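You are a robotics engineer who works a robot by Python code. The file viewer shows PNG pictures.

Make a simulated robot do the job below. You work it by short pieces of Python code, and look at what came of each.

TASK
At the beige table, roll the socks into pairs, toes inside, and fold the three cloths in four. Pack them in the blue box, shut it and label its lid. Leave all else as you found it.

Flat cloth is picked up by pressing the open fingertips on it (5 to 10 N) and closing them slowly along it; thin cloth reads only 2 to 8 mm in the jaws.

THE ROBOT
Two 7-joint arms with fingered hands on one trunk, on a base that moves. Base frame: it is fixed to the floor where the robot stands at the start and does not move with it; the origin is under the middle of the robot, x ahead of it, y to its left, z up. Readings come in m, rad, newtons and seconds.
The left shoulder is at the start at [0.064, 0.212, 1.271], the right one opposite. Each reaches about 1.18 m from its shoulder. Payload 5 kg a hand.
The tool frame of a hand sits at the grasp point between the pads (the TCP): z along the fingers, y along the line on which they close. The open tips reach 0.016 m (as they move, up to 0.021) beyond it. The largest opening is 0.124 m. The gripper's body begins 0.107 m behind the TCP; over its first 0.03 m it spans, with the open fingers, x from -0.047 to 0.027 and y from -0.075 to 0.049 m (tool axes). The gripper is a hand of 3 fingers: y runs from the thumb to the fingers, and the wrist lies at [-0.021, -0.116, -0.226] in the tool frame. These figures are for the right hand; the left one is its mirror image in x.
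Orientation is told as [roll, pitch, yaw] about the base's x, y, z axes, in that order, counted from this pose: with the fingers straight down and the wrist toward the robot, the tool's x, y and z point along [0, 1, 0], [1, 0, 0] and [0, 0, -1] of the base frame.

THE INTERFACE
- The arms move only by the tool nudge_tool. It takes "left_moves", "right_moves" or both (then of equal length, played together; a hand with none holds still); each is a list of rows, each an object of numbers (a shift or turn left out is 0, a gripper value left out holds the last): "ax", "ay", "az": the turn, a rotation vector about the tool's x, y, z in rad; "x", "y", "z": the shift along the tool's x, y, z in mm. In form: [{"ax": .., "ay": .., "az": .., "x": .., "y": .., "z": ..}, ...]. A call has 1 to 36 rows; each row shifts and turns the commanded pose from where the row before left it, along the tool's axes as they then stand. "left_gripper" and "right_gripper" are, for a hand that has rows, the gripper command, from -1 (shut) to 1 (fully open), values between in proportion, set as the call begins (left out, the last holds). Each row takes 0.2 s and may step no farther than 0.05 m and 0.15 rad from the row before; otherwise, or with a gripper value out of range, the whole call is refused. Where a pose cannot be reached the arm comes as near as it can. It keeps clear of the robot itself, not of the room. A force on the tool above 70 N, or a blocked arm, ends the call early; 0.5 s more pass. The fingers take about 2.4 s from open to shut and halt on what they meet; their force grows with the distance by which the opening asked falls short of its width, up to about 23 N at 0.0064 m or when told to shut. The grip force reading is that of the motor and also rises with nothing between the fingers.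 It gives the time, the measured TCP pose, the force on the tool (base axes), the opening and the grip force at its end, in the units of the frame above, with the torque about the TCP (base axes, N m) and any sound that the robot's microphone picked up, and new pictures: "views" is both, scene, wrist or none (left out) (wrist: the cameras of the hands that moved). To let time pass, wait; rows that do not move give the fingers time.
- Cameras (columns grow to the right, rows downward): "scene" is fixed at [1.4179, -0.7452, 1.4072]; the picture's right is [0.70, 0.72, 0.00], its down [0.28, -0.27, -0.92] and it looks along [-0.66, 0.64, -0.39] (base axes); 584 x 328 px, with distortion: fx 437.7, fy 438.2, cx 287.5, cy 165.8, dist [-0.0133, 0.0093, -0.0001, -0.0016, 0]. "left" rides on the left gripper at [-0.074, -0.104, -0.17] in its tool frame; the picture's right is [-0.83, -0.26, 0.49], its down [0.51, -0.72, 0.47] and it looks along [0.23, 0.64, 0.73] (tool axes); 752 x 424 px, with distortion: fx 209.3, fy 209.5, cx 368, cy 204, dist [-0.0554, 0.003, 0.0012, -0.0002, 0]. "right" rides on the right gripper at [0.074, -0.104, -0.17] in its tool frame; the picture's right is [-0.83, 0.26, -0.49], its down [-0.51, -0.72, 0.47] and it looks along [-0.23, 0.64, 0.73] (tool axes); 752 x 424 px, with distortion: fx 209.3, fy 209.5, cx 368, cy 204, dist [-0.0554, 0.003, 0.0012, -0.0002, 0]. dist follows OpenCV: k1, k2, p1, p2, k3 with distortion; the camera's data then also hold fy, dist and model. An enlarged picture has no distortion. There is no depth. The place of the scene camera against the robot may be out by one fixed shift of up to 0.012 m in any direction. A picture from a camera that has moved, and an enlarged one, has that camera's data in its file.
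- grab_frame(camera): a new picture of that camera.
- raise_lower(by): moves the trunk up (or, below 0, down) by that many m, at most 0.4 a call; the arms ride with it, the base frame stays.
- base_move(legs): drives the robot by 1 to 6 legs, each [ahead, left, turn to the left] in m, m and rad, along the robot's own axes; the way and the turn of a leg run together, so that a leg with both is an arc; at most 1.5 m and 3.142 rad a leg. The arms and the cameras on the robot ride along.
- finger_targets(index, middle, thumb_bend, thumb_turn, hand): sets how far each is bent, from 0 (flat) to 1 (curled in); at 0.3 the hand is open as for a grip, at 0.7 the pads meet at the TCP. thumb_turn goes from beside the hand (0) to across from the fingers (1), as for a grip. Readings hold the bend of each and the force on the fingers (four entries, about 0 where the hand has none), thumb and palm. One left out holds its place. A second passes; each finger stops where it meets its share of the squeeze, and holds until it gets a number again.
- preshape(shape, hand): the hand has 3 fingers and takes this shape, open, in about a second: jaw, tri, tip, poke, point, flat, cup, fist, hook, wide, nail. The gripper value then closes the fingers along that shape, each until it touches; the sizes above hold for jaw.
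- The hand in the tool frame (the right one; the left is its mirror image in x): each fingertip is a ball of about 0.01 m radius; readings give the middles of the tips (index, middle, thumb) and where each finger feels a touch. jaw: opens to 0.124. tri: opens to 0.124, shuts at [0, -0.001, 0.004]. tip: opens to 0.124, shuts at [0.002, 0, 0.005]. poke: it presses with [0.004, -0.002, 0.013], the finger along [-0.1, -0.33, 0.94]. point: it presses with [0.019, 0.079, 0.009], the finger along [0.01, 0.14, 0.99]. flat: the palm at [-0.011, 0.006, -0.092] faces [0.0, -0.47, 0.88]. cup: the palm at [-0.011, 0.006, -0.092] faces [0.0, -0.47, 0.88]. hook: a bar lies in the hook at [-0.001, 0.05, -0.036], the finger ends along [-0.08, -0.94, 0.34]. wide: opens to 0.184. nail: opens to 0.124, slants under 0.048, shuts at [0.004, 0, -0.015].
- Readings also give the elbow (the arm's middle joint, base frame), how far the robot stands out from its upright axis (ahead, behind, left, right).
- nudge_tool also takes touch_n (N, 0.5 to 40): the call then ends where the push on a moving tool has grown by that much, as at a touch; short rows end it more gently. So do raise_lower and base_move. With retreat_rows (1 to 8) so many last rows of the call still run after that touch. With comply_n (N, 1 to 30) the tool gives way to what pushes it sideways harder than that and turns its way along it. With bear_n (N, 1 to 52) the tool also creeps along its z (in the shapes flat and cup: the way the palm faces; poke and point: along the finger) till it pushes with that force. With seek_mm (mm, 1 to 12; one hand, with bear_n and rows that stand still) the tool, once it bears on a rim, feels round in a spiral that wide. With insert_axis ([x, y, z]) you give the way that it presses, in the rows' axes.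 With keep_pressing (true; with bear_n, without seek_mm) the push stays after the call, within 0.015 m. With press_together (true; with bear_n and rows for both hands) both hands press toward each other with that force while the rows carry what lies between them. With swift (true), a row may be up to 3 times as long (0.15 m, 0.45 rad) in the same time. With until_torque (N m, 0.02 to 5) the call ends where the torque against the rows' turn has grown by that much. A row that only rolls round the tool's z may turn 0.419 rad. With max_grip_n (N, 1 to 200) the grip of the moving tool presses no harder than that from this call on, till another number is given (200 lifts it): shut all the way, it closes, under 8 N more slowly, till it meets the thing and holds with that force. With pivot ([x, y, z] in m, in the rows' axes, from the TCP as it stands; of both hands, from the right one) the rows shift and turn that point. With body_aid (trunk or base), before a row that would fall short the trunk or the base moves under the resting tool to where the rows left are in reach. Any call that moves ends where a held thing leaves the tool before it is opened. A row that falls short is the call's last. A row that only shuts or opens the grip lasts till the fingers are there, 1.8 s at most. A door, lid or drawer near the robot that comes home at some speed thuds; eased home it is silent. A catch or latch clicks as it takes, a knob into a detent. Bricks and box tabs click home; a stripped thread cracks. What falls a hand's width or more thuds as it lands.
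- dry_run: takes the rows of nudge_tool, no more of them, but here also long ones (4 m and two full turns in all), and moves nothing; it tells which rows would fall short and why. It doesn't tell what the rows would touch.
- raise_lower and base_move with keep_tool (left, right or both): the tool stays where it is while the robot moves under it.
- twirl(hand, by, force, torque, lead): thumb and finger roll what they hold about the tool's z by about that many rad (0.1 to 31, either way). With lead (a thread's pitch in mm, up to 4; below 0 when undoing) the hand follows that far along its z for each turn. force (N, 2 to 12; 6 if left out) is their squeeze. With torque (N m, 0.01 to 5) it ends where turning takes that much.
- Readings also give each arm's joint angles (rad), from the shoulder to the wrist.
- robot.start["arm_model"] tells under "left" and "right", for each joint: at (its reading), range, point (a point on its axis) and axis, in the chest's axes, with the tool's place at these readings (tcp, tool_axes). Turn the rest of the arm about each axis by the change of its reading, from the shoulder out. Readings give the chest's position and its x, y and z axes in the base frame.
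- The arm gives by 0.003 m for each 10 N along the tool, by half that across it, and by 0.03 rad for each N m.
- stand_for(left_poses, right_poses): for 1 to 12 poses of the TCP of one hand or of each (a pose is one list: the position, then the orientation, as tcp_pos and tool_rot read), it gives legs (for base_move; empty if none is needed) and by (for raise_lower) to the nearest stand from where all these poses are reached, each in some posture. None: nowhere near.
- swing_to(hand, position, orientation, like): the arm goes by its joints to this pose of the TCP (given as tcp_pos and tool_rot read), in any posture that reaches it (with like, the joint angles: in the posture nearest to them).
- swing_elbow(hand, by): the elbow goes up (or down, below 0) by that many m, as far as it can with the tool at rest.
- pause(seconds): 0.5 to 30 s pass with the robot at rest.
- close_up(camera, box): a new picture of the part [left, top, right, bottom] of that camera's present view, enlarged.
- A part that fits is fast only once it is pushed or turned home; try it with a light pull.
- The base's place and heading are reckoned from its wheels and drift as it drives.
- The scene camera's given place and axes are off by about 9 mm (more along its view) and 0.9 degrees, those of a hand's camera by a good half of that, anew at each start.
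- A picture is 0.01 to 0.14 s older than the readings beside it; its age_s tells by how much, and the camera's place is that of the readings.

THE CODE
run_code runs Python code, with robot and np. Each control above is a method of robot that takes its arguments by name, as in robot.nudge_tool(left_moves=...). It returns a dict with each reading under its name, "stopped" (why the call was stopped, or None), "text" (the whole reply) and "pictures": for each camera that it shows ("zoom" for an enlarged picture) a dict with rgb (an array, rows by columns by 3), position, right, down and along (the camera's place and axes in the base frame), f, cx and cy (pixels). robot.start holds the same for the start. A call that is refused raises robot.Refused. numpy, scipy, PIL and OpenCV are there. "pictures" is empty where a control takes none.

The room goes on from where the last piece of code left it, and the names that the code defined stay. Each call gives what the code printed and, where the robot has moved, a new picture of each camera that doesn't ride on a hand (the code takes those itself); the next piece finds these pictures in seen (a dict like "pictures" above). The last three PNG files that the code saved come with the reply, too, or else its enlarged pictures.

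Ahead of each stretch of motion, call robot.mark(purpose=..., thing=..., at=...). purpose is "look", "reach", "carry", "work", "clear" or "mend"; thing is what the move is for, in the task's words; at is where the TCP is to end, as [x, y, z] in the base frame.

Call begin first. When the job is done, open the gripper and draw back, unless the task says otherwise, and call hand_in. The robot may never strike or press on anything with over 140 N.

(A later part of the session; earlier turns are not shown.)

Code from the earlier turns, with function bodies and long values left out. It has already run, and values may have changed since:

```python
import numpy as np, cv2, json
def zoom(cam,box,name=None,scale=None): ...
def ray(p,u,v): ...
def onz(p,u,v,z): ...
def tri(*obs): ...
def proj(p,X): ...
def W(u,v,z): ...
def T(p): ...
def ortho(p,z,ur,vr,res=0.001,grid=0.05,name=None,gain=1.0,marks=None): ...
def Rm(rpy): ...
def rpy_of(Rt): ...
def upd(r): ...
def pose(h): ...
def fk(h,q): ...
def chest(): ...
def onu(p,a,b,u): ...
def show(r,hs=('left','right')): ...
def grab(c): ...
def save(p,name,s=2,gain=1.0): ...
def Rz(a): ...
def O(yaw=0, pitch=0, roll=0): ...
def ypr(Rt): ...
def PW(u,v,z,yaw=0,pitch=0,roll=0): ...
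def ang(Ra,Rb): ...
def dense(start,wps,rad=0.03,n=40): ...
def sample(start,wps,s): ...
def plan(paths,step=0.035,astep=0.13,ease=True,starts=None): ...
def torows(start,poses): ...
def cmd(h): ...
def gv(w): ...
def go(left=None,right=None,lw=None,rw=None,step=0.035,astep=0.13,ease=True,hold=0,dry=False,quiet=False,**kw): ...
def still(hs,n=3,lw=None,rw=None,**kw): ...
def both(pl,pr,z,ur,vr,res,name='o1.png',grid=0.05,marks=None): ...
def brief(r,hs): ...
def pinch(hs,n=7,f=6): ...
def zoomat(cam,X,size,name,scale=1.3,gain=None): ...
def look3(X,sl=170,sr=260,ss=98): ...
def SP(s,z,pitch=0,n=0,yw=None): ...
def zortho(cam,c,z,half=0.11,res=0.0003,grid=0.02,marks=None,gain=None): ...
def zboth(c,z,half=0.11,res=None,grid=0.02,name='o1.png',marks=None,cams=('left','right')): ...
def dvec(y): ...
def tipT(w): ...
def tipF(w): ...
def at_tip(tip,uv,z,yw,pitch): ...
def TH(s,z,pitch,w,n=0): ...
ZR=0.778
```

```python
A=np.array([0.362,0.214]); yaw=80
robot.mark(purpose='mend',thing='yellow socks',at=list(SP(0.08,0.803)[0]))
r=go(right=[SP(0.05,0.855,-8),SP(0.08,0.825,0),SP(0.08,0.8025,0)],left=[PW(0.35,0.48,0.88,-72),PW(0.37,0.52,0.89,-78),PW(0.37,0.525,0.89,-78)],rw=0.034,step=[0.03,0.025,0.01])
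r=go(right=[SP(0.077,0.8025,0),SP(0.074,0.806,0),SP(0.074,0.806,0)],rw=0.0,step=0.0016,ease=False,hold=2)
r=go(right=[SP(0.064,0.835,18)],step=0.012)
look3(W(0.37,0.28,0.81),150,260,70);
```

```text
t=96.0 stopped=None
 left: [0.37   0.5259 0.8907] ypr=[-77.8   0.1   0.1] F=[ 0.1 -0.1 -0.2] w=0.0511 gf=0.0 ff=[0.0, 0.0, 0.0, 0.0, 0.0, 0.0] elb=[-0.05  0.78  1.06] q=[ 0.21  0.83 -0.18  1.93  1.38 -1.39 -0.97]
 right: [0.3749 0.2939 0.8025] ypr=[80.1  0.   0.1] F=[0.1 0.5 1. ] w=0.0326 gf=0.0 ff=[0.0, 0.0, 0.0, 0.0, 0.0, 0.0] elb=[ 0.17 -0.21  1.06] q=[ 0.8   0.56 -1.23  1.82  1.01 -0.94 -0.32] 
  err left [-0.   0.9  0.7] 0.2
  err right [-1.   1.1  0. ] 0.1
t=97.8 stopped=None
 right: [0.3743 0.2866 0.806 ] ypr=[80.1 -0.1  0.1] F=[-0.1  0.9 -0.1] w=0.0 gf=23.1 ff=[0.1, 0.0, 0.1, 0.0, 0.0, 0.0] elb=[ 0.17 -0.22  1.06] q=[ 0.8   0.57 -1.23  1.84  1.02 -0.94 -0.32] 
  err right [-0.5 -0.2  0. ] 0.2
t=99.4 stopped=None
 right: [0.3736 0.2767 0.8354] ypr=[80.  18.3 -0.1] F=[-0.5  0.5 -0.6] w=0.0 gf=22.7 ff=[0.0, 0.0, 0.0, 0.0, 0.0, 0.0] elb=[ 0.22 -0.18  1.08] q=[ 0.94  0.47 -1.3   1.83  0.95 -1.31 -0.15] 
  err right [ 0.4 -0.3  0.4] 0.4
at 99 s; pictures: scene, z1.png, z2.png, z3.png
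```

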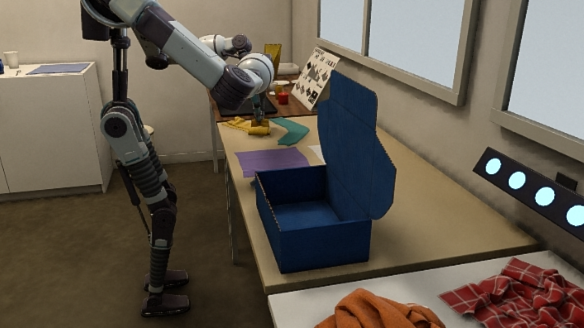

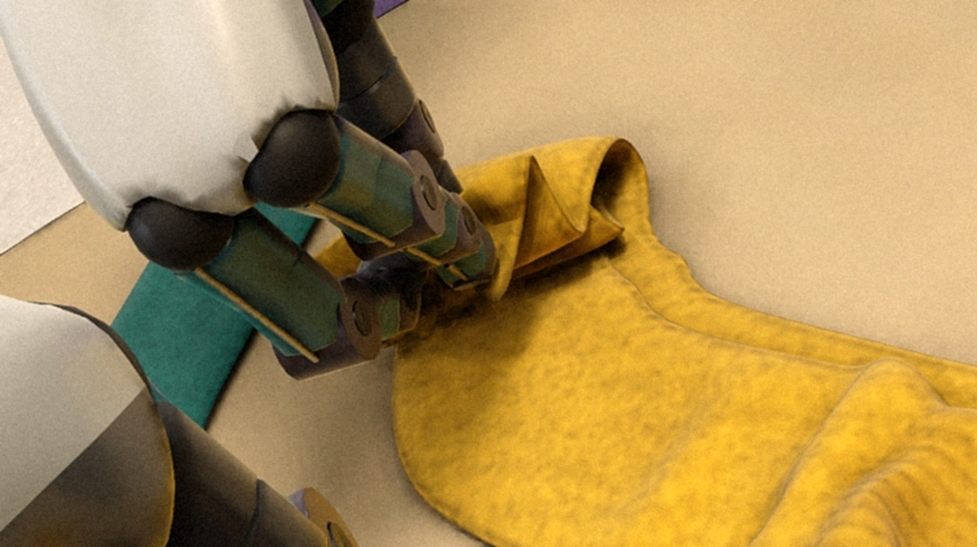

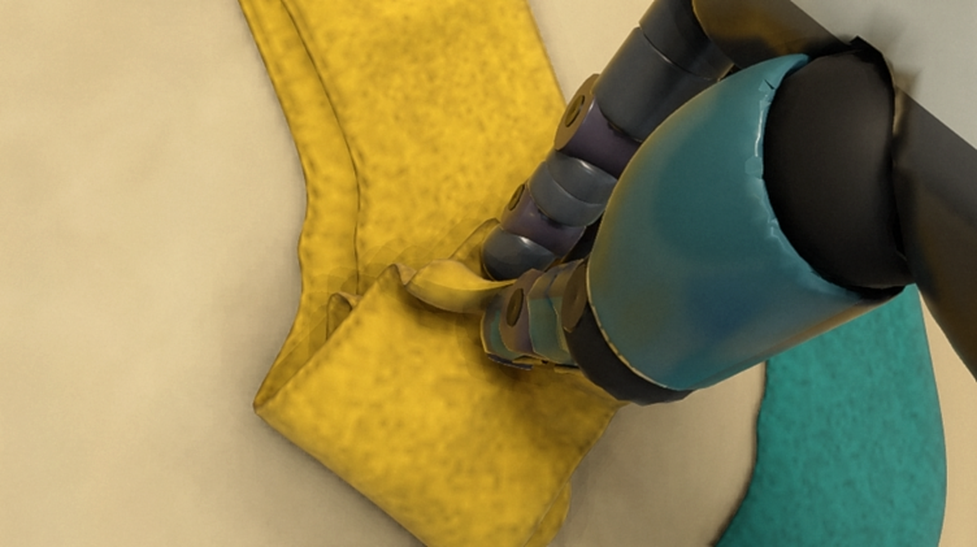

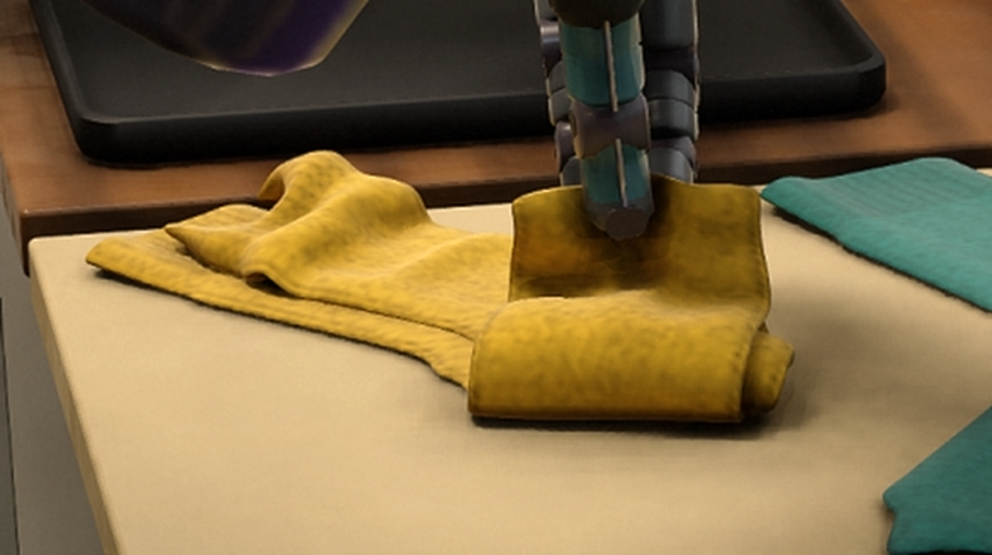

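```python
r=go(right=[SP(0.055,0.825,35),SP(0.064,0.811,50)],step=0.01,quiet=True)
r=go(right=[SP(0.068,0.821,50),SP(0.10,0.828,45),SP(0.11,0.85,30),SP(0.03,0.87,-15)],rw=0.028,step=[0.004,0.011,0.02,0.03],ease=False)
look3(W(0.37,0.26,0.80),150,260,70);
```

```text
t=104.3 stopped=None
 right: [0.3676 0.2437 0.87  ] ypr=[ 80.2 -15.1  -0.1] F=[0.3 0.4 0.4] w=0.0281 gf=0.0 ff=[0.0, 0.0, 0.1, 0.1, 0.0, 0.0] elb=[ 0.11 -0.3   1.08] q=[ 0.72  0.76 -1.1   1.96  1.28 -0.74 -0.55] 
  err right [0.4 0.1 0. ] 0.2
at 104 s; pictures: scene, z1.png, z2.png, z3.png
```

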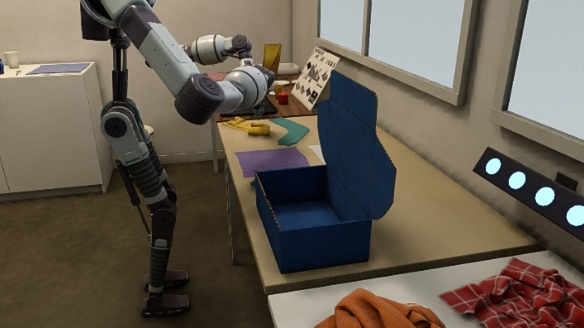

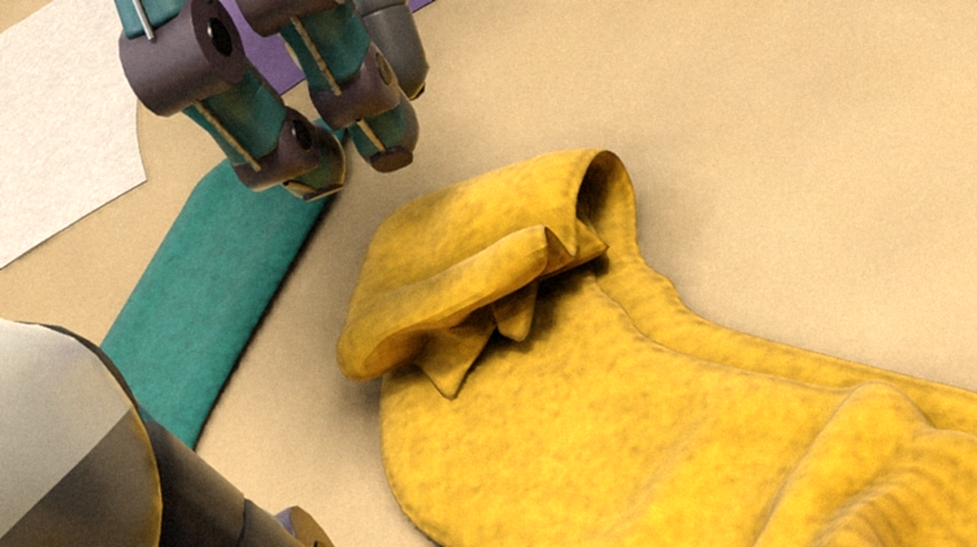

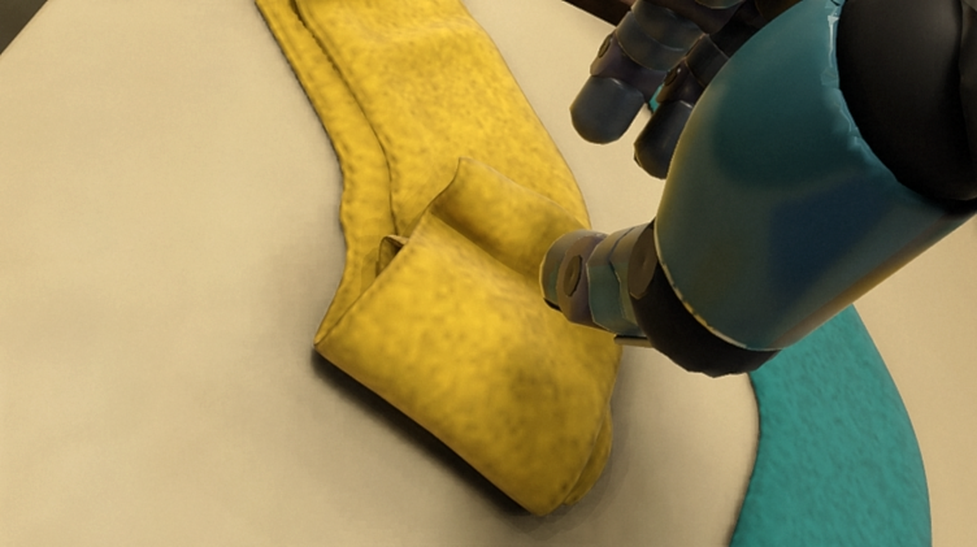

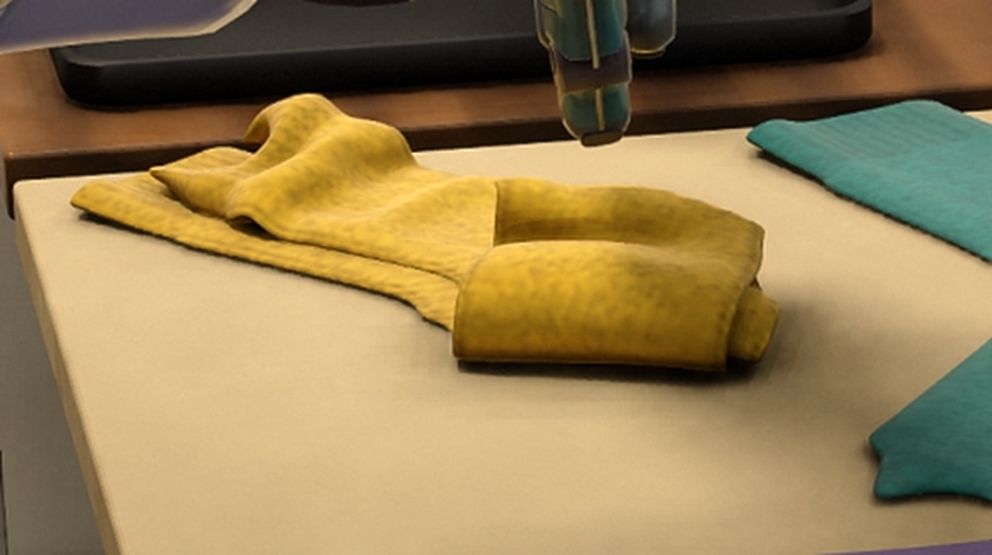

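```python
A=np.array([0.362,0.212]); yaw=78
pth=[TH(-0.014,0.825,-38,0.055),TH(-0.012,ZR+0.012,-40,0.055),PW(0.363,0.235,0.825,82,-15),PW(0.355,0.255,0.845,92,20),PW(0.338,0.285,0.838,105,55)]
go(right=pth,dry=True);
zboth((0.35,0.27),0.80,0.10)
```

```text
19 rows: every row is in reach
right fingertips at the last pose, as now bent (base frame): [[-0.085, 0.431, 0.816], [-0.079, 0.454, 0.815], [-0.057, 0.432, 0.856]]
at 104 s; pictures: scene, o1.png
```

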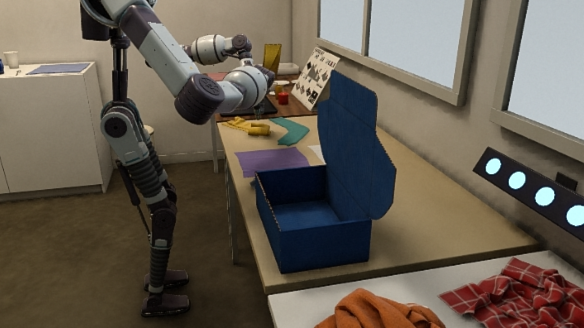

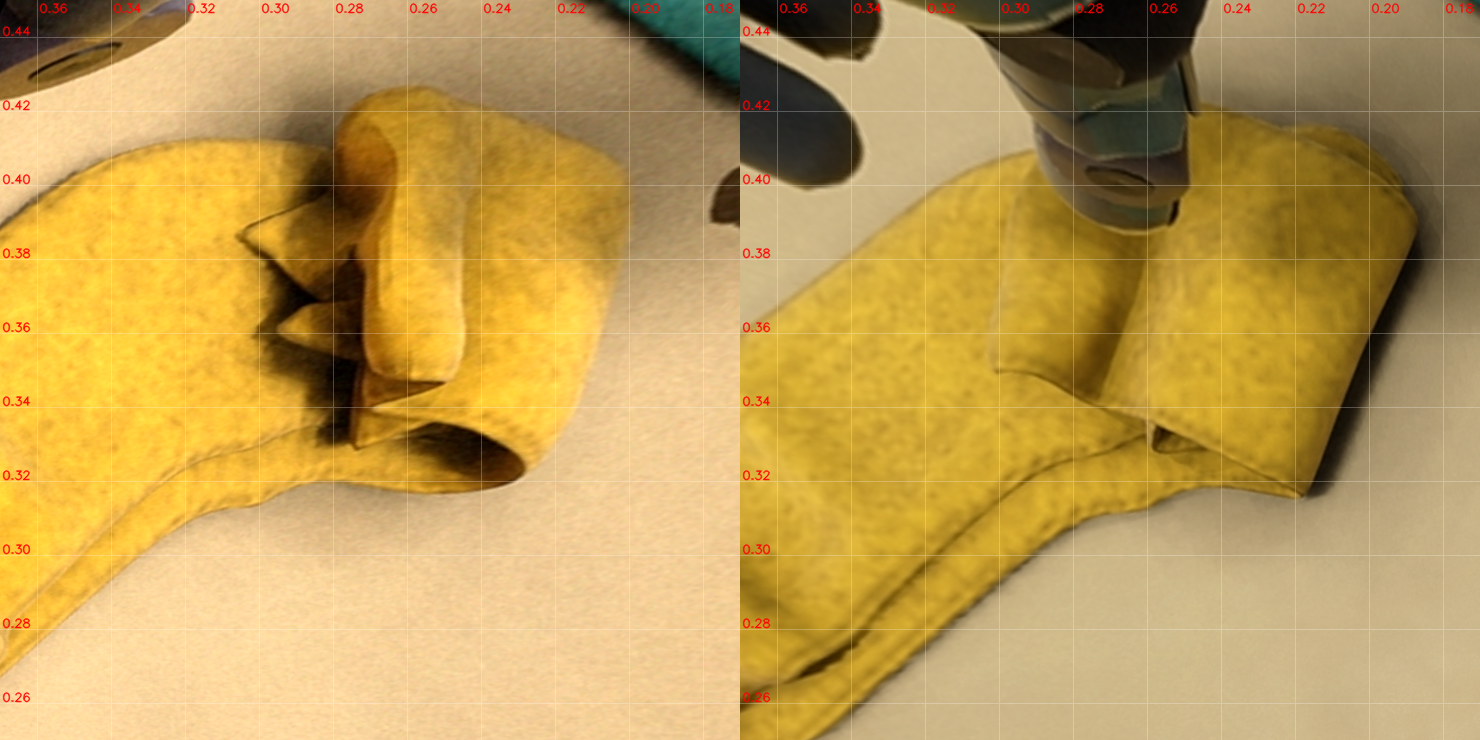

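```python
A=np.array([0.360,0.206]); yaw=74
robot.mark(purpose='work',thing='yellow socks',at=list(W(0.338,0.285,0.835)))
r=go(right=[TH(-0.016,0.822,-36,0.06),TH(-0.013,ZR+0.012,-38,0.06)],rw=0.06,step=[0.02,0.012],quiet=True)
r=go(right=[TH(0.011,ZR+0.012,-38,0.013)],rw=0.013,step=0.0025,ease=False,hold=1)
r=go(right=[PW(0.365,0.238,0.825,80,-15),PW(0.358,0.258,0.843,92,20),PW(0.342,0.288,0.834,106,55)],step=0.014,astep=0.12)
look3(W(0.345,0.28,0.81),170,280,75);
```

```text
t=108.3 stopped=None
 right: [0.3669 0.2275 0.8026] ypr=[ 74.  -38.1   0.1] F=[0.7 0.3 2.3] w=0.0085 gf=1.9 ff=[0.1, 0.0, 0.1, 0.0, 0.4, 0.0] elb=[-0.   -0.28  1.01] q=[ 0.34  0.71 -0.83  1.77  1.98 -0.52 -1.46] 
  err right [ 0.9  0.4 -1.5] 0.1
t=112.0 stopped=None
 right: [0.3424 0.2885 0.8345] ypr=[105.5  54.9  -0.4] F=[-0.5  1.4 -0.9] w=0.0089 gf=0.6 ff=[0.1, 0.0, 0.0, 0.0, 0.0, 0.0] elb=[ 0.3  -0.03  1.13] q=[ 1.15  0.16 -1.66  1.66  0.92 -1.76 -0.28] 
  err right [0.4 0.5 0.5] 0.3
at 112 s; pictures: scene, z1.png, z2.png, z3.png
```

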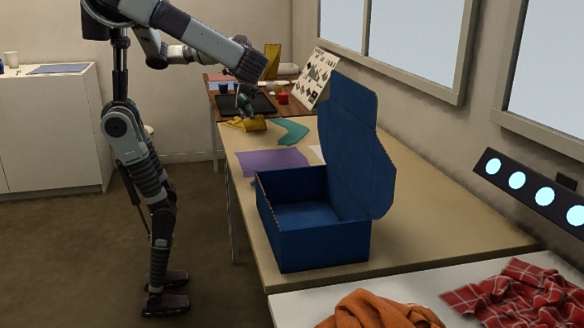

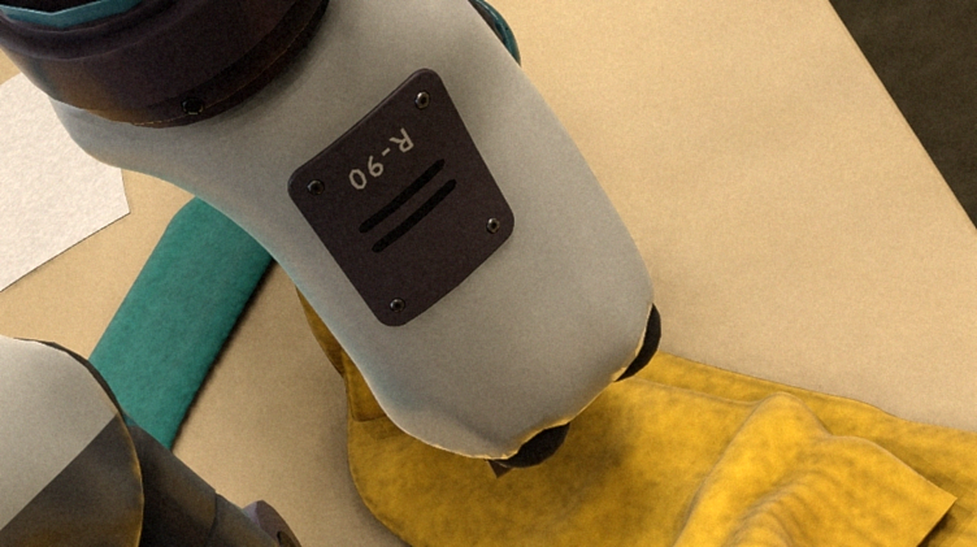

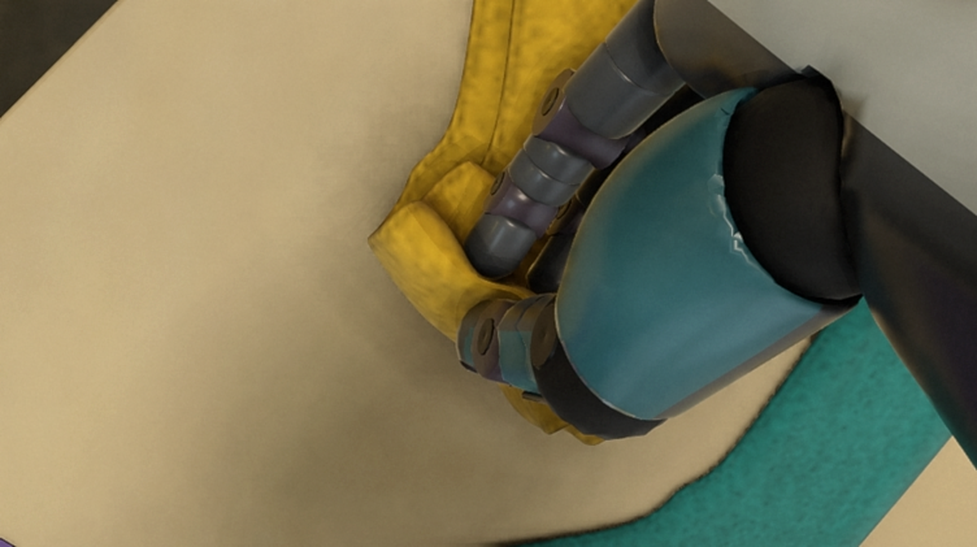

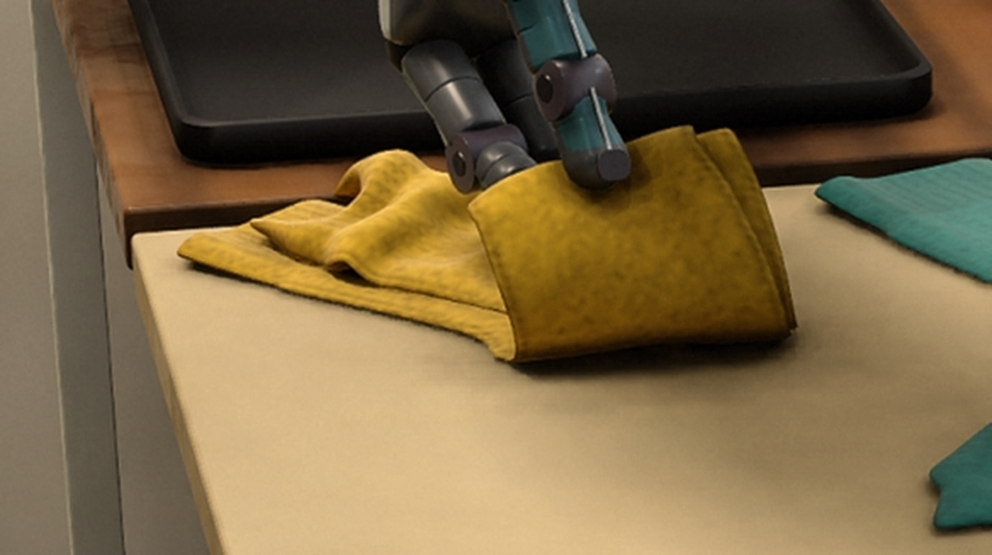

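```python
A=np.array([0.342,0.288]); yaw=110
r=go(right=[SP(0.018,0.826,55),SP(0.03,0.814,55)],step=0.01,quiet=True)
r=go(right=[SP(0.035,0.824,53),SP(0.066,0.832,46),SP(0.072,0.856,30),SP(0.0,0.875,-15,0,108)],rw=0.032,step=[0.004,0.011,0.02,0.03],ease=False)
look3(W(0.335,0.30,0.80),170,280,75);
```

```text
t=117.2 stopped=None
 right: [0.3422 0.2882 0.876 ] ypr=[107.7 -15.1   0.3] F=[0.5 1.2 0. ] w=0.0337 gf=0.1 ff=[0.0, 0.0, 0.0, 0.1, 0.1, 0.1] elb=[ 0.17 -0.24  1.07] q=[ 0.83  0.61 -1.14  1.81  1.62 -1.04 -1.03] 
  err right [0.2 0.2 1. ] 0.4
at 117 s; pictures: scene, z1.png, z2.png, z3.png
```

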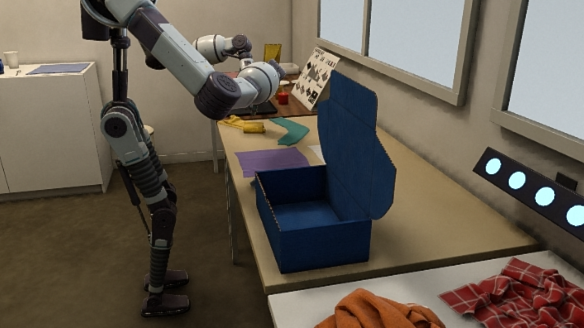

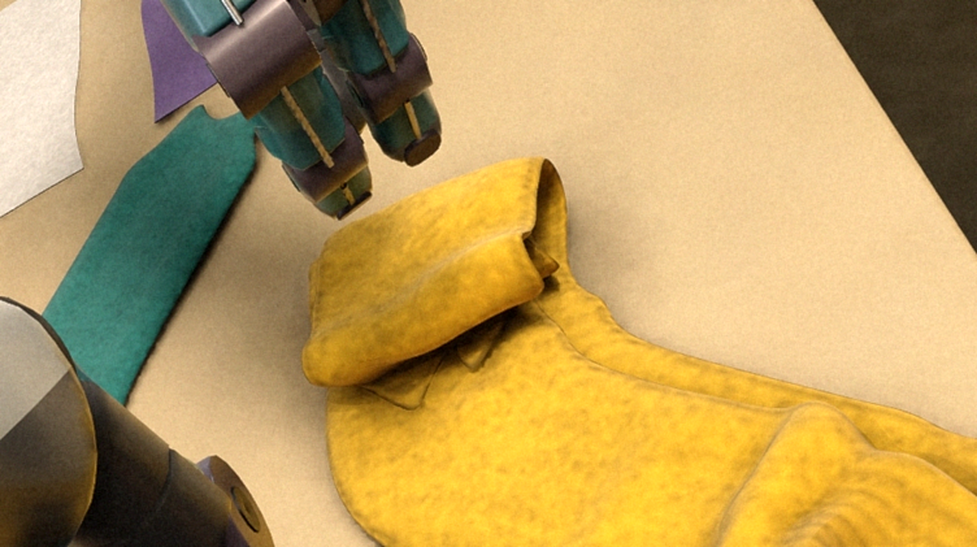

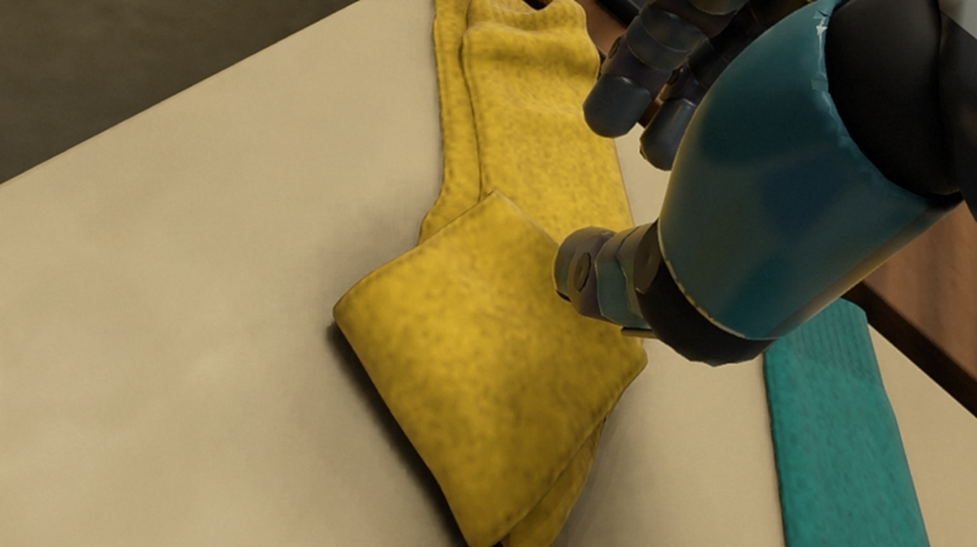

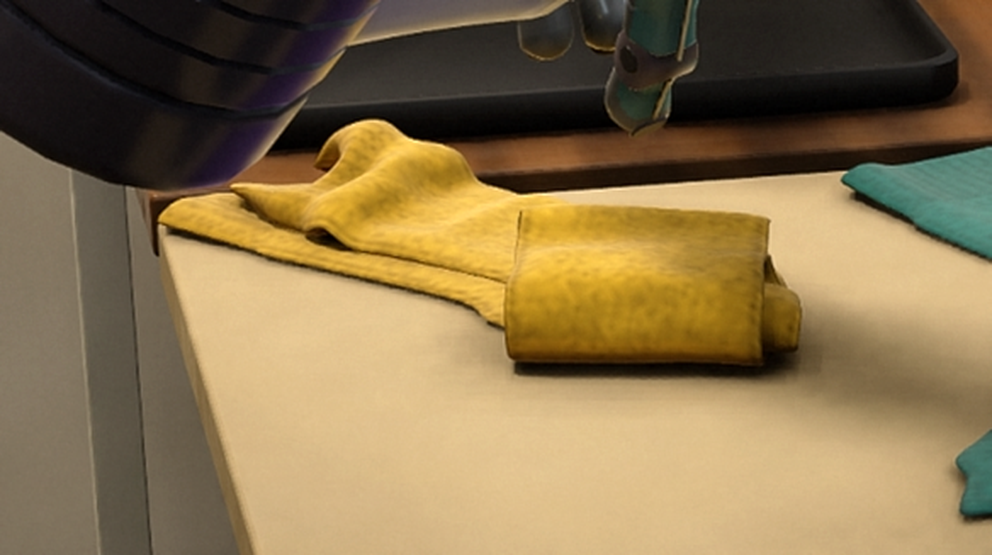

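```python
zboth((0.31,0.36),0.79,0.15)
zoomat('left',W(0.30,0.34,0.79),300,'z1.png');
zoomat('left',W(0.33,0.29,0.80),100,'z2.png');
```

```text
at 117 s; pictures: o1.png, z1.png, z2.png
```

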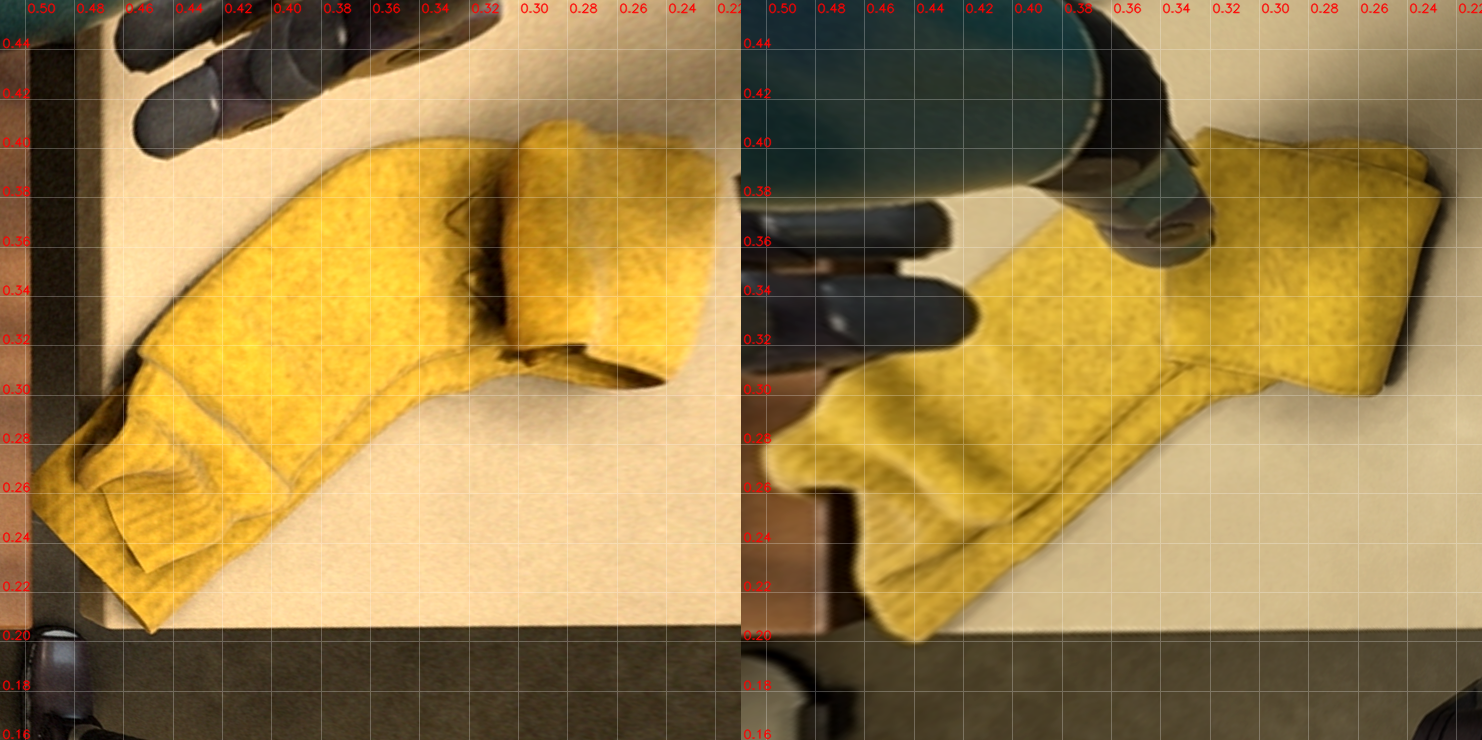

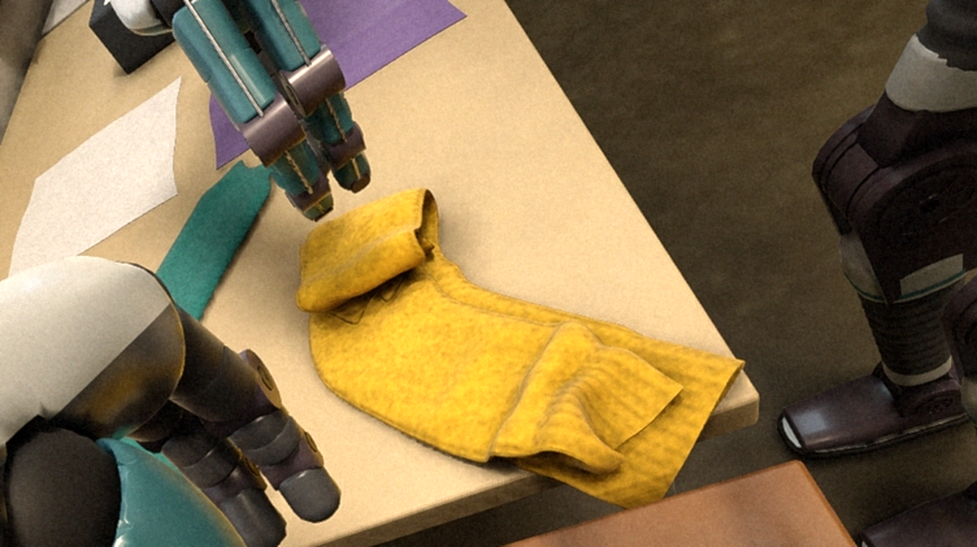

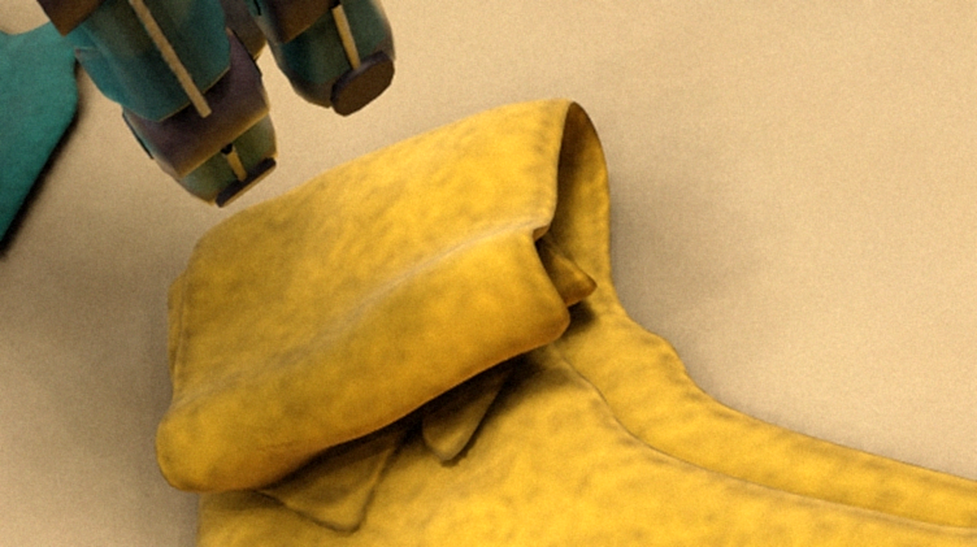

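```python
A=np.array([0.346,0.237]); yaw=80
r=go(right=[TH(-0.02,0.835,-6,0.104),TH(-0.017,ZR+0.012,-4,0.104)],rw=0.104,step=[0.009,0.012],quiet=True)
r=go(right=[TH(0.0,ZR+0.0135,-6,0.018)],rw=0.018,step=0.0032,ease=False,hold=1)
look3(W(0.35,0.26,0.81),130,280,75);
```

```text
t=121.9 stopped=None
 right: [0.3496 0.2556 0.797 ] ypr=[80.1 -6.1  0. ] F=[0.5 0.8 1. ] w=0.0148 gf=3.3 ff=[0.1, 0.1, 0.1, 0.0, 0.0, 0.1] elb=[ 0.12 -0.26  1.06] q=[ 0.71  0.68 -1.18  1.9   1.08 -0.81 -0.43] 
  err right [ 0.3 -0.3 -0.8] 0.1
at 122 s; pictures: scene, z1.png, z2.png, z3.png
```

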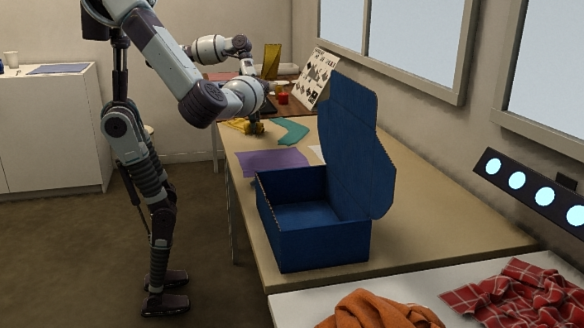

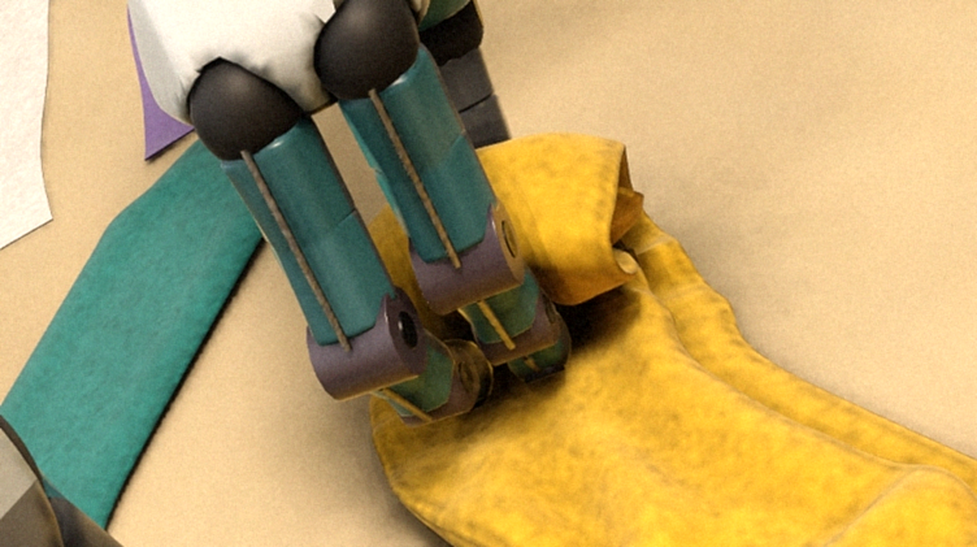

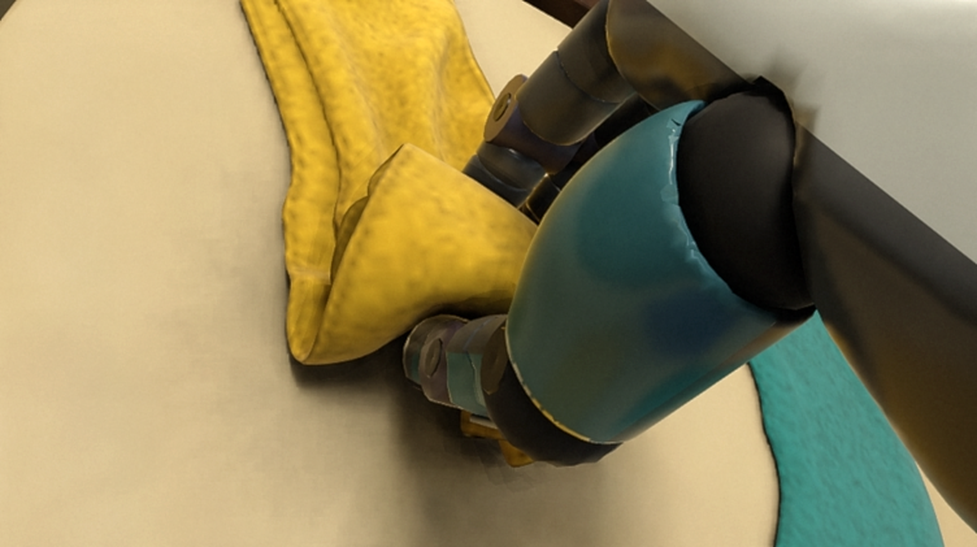

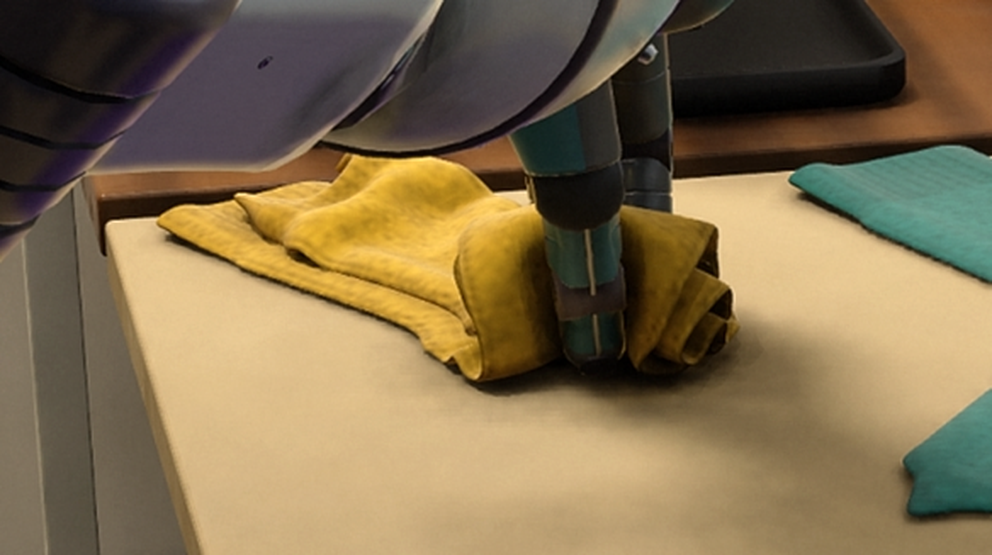

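```python
r=go(right=[PW(0.352,0.235,0.808,80,5),PW(0.356,0.185,0.816,82,35),PW(0.357,0.165,0.812,84,52)],rw=0.011,step=0.014,astep=0.11)
look3(W(0.355,0.17,0.81),130,280,75);
```

```text
t=124.6 stopped=None
 right: [0.3574 0.1643 0.8116] ypr=[84.5 51.9  0.6] F=[-0.8  0.9 -1.2] w=0.0059 gf=0.6 ff=[0.0, 0.1, 0.0, 0.1, 0.0, 0.0] elb=[ 0.25 -0.15  1.1 ] q=[ 1.03  0.41 -1.47  1.72  0.91 -1.74 -0.16] 
  err right [ 0.4 -0.7 -0.4] 0.4
at 125 s; pictures: scene, z1.png, z2.png, z3.png
```

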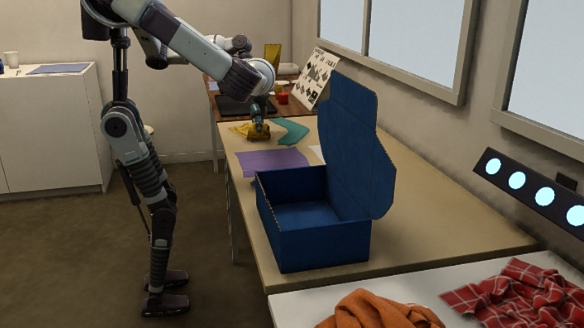

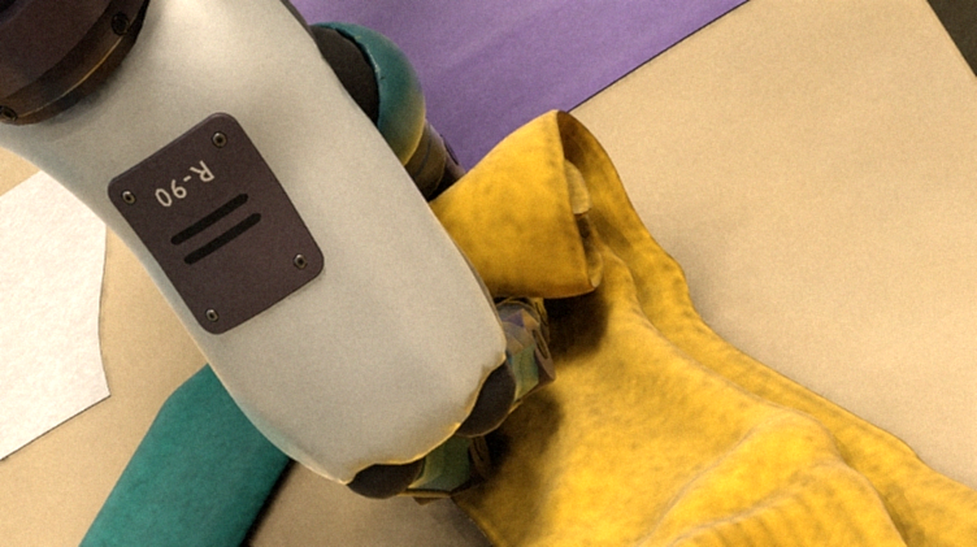

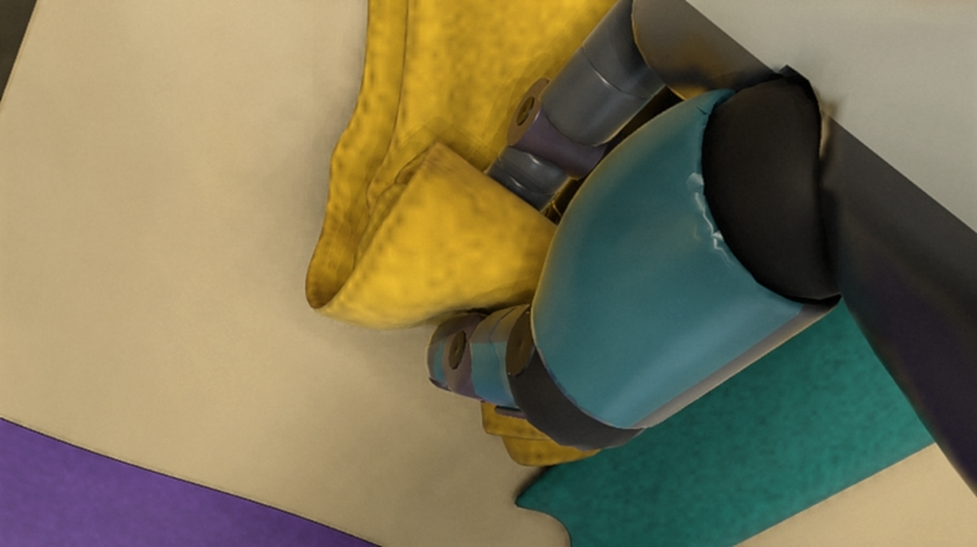

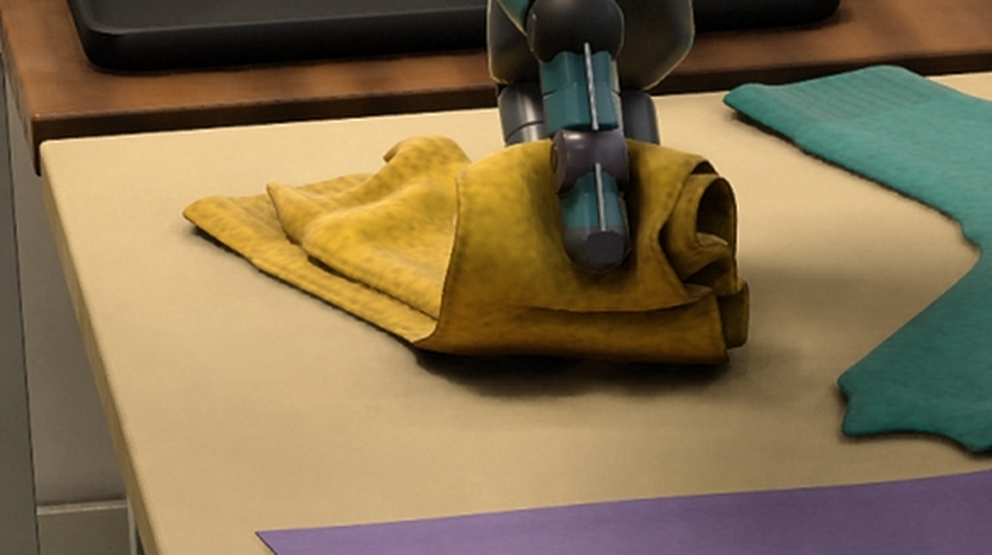

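```python
A=np.array([0.357,0.165]); yaw=86
r=go(right=[SP(0.022,0.813,55)],step=0.008,quiet=True)
r=go(right=[SP(0.028,0.825,53),SP(0.07,0.83,48),SP(0.085,0.856,32),SP(0.02,0.885,-10,0,88)],rw=0.04,step=[0.004,0.011,0.02,0.03],ease=False)
look3(W(0.35,0.20,0.80),150,280,75);
```

```text
t=129.4 stopped=None
 right: [0.3576 0.1849 0.8859] ypr=[ 87.8 -10.2  -0.5] F=[0.2 1.  0.1] w=0.0422 gf=0.1 ff=[0.0, 0.1, 0.0, 0.0, 0.0, 0.0] elb=[ 0.11 -0.32  1.11] q=[ 0.74  0.83 -1.05  1.99  1.43 -0.89 -0.72] 
  err right [-0.8 -0.1  0.9] 0.6
at 129 s; pictures: scene, z1.png, z2.png, z3.png
```

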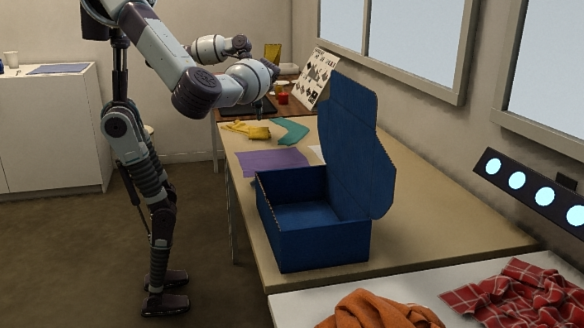

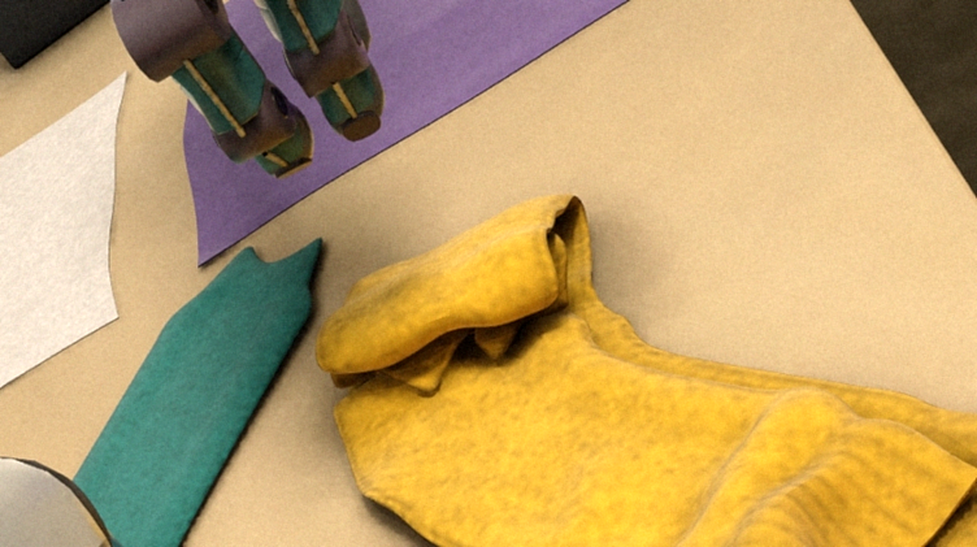

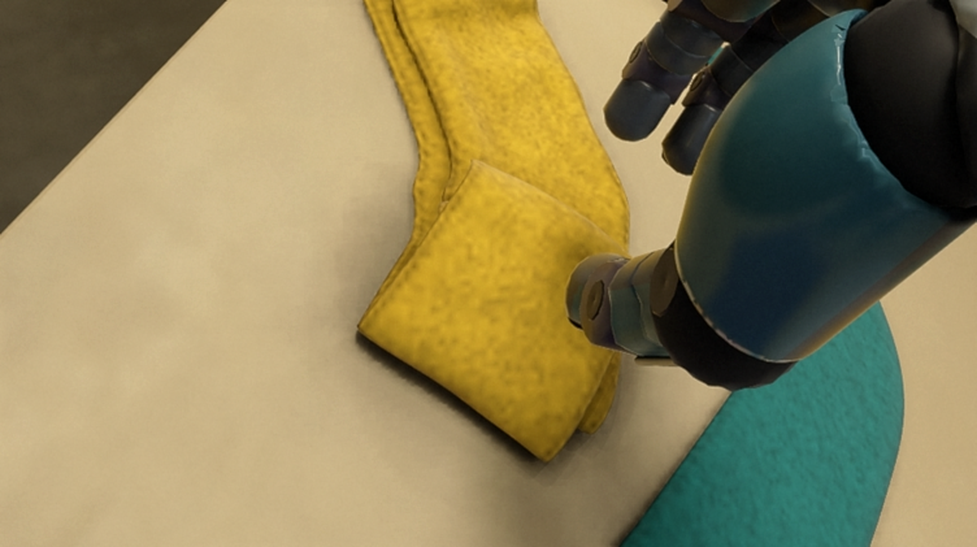

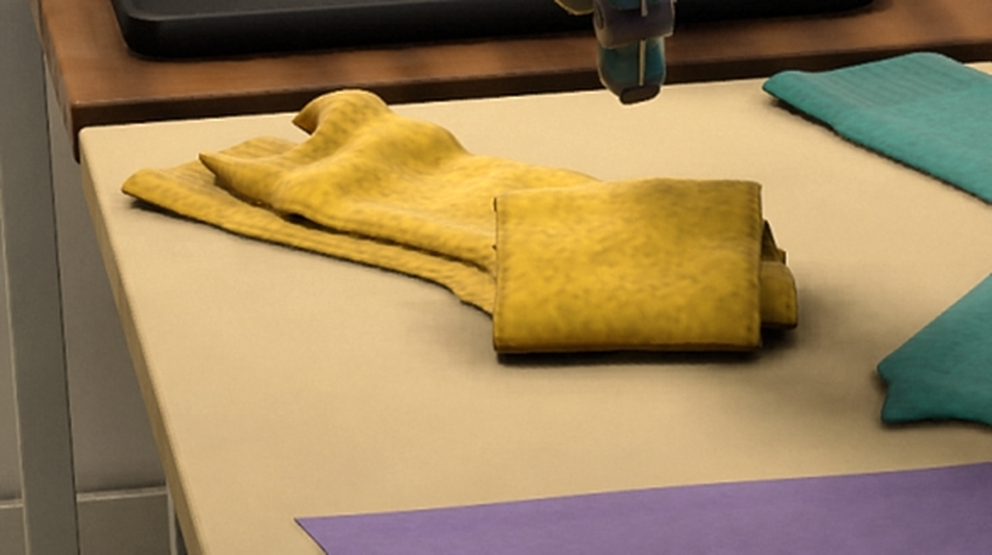

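```python
zboth((0.32,0.27),0.786,0.15)
```

```text
at 129 s; pictures: o1.png
```

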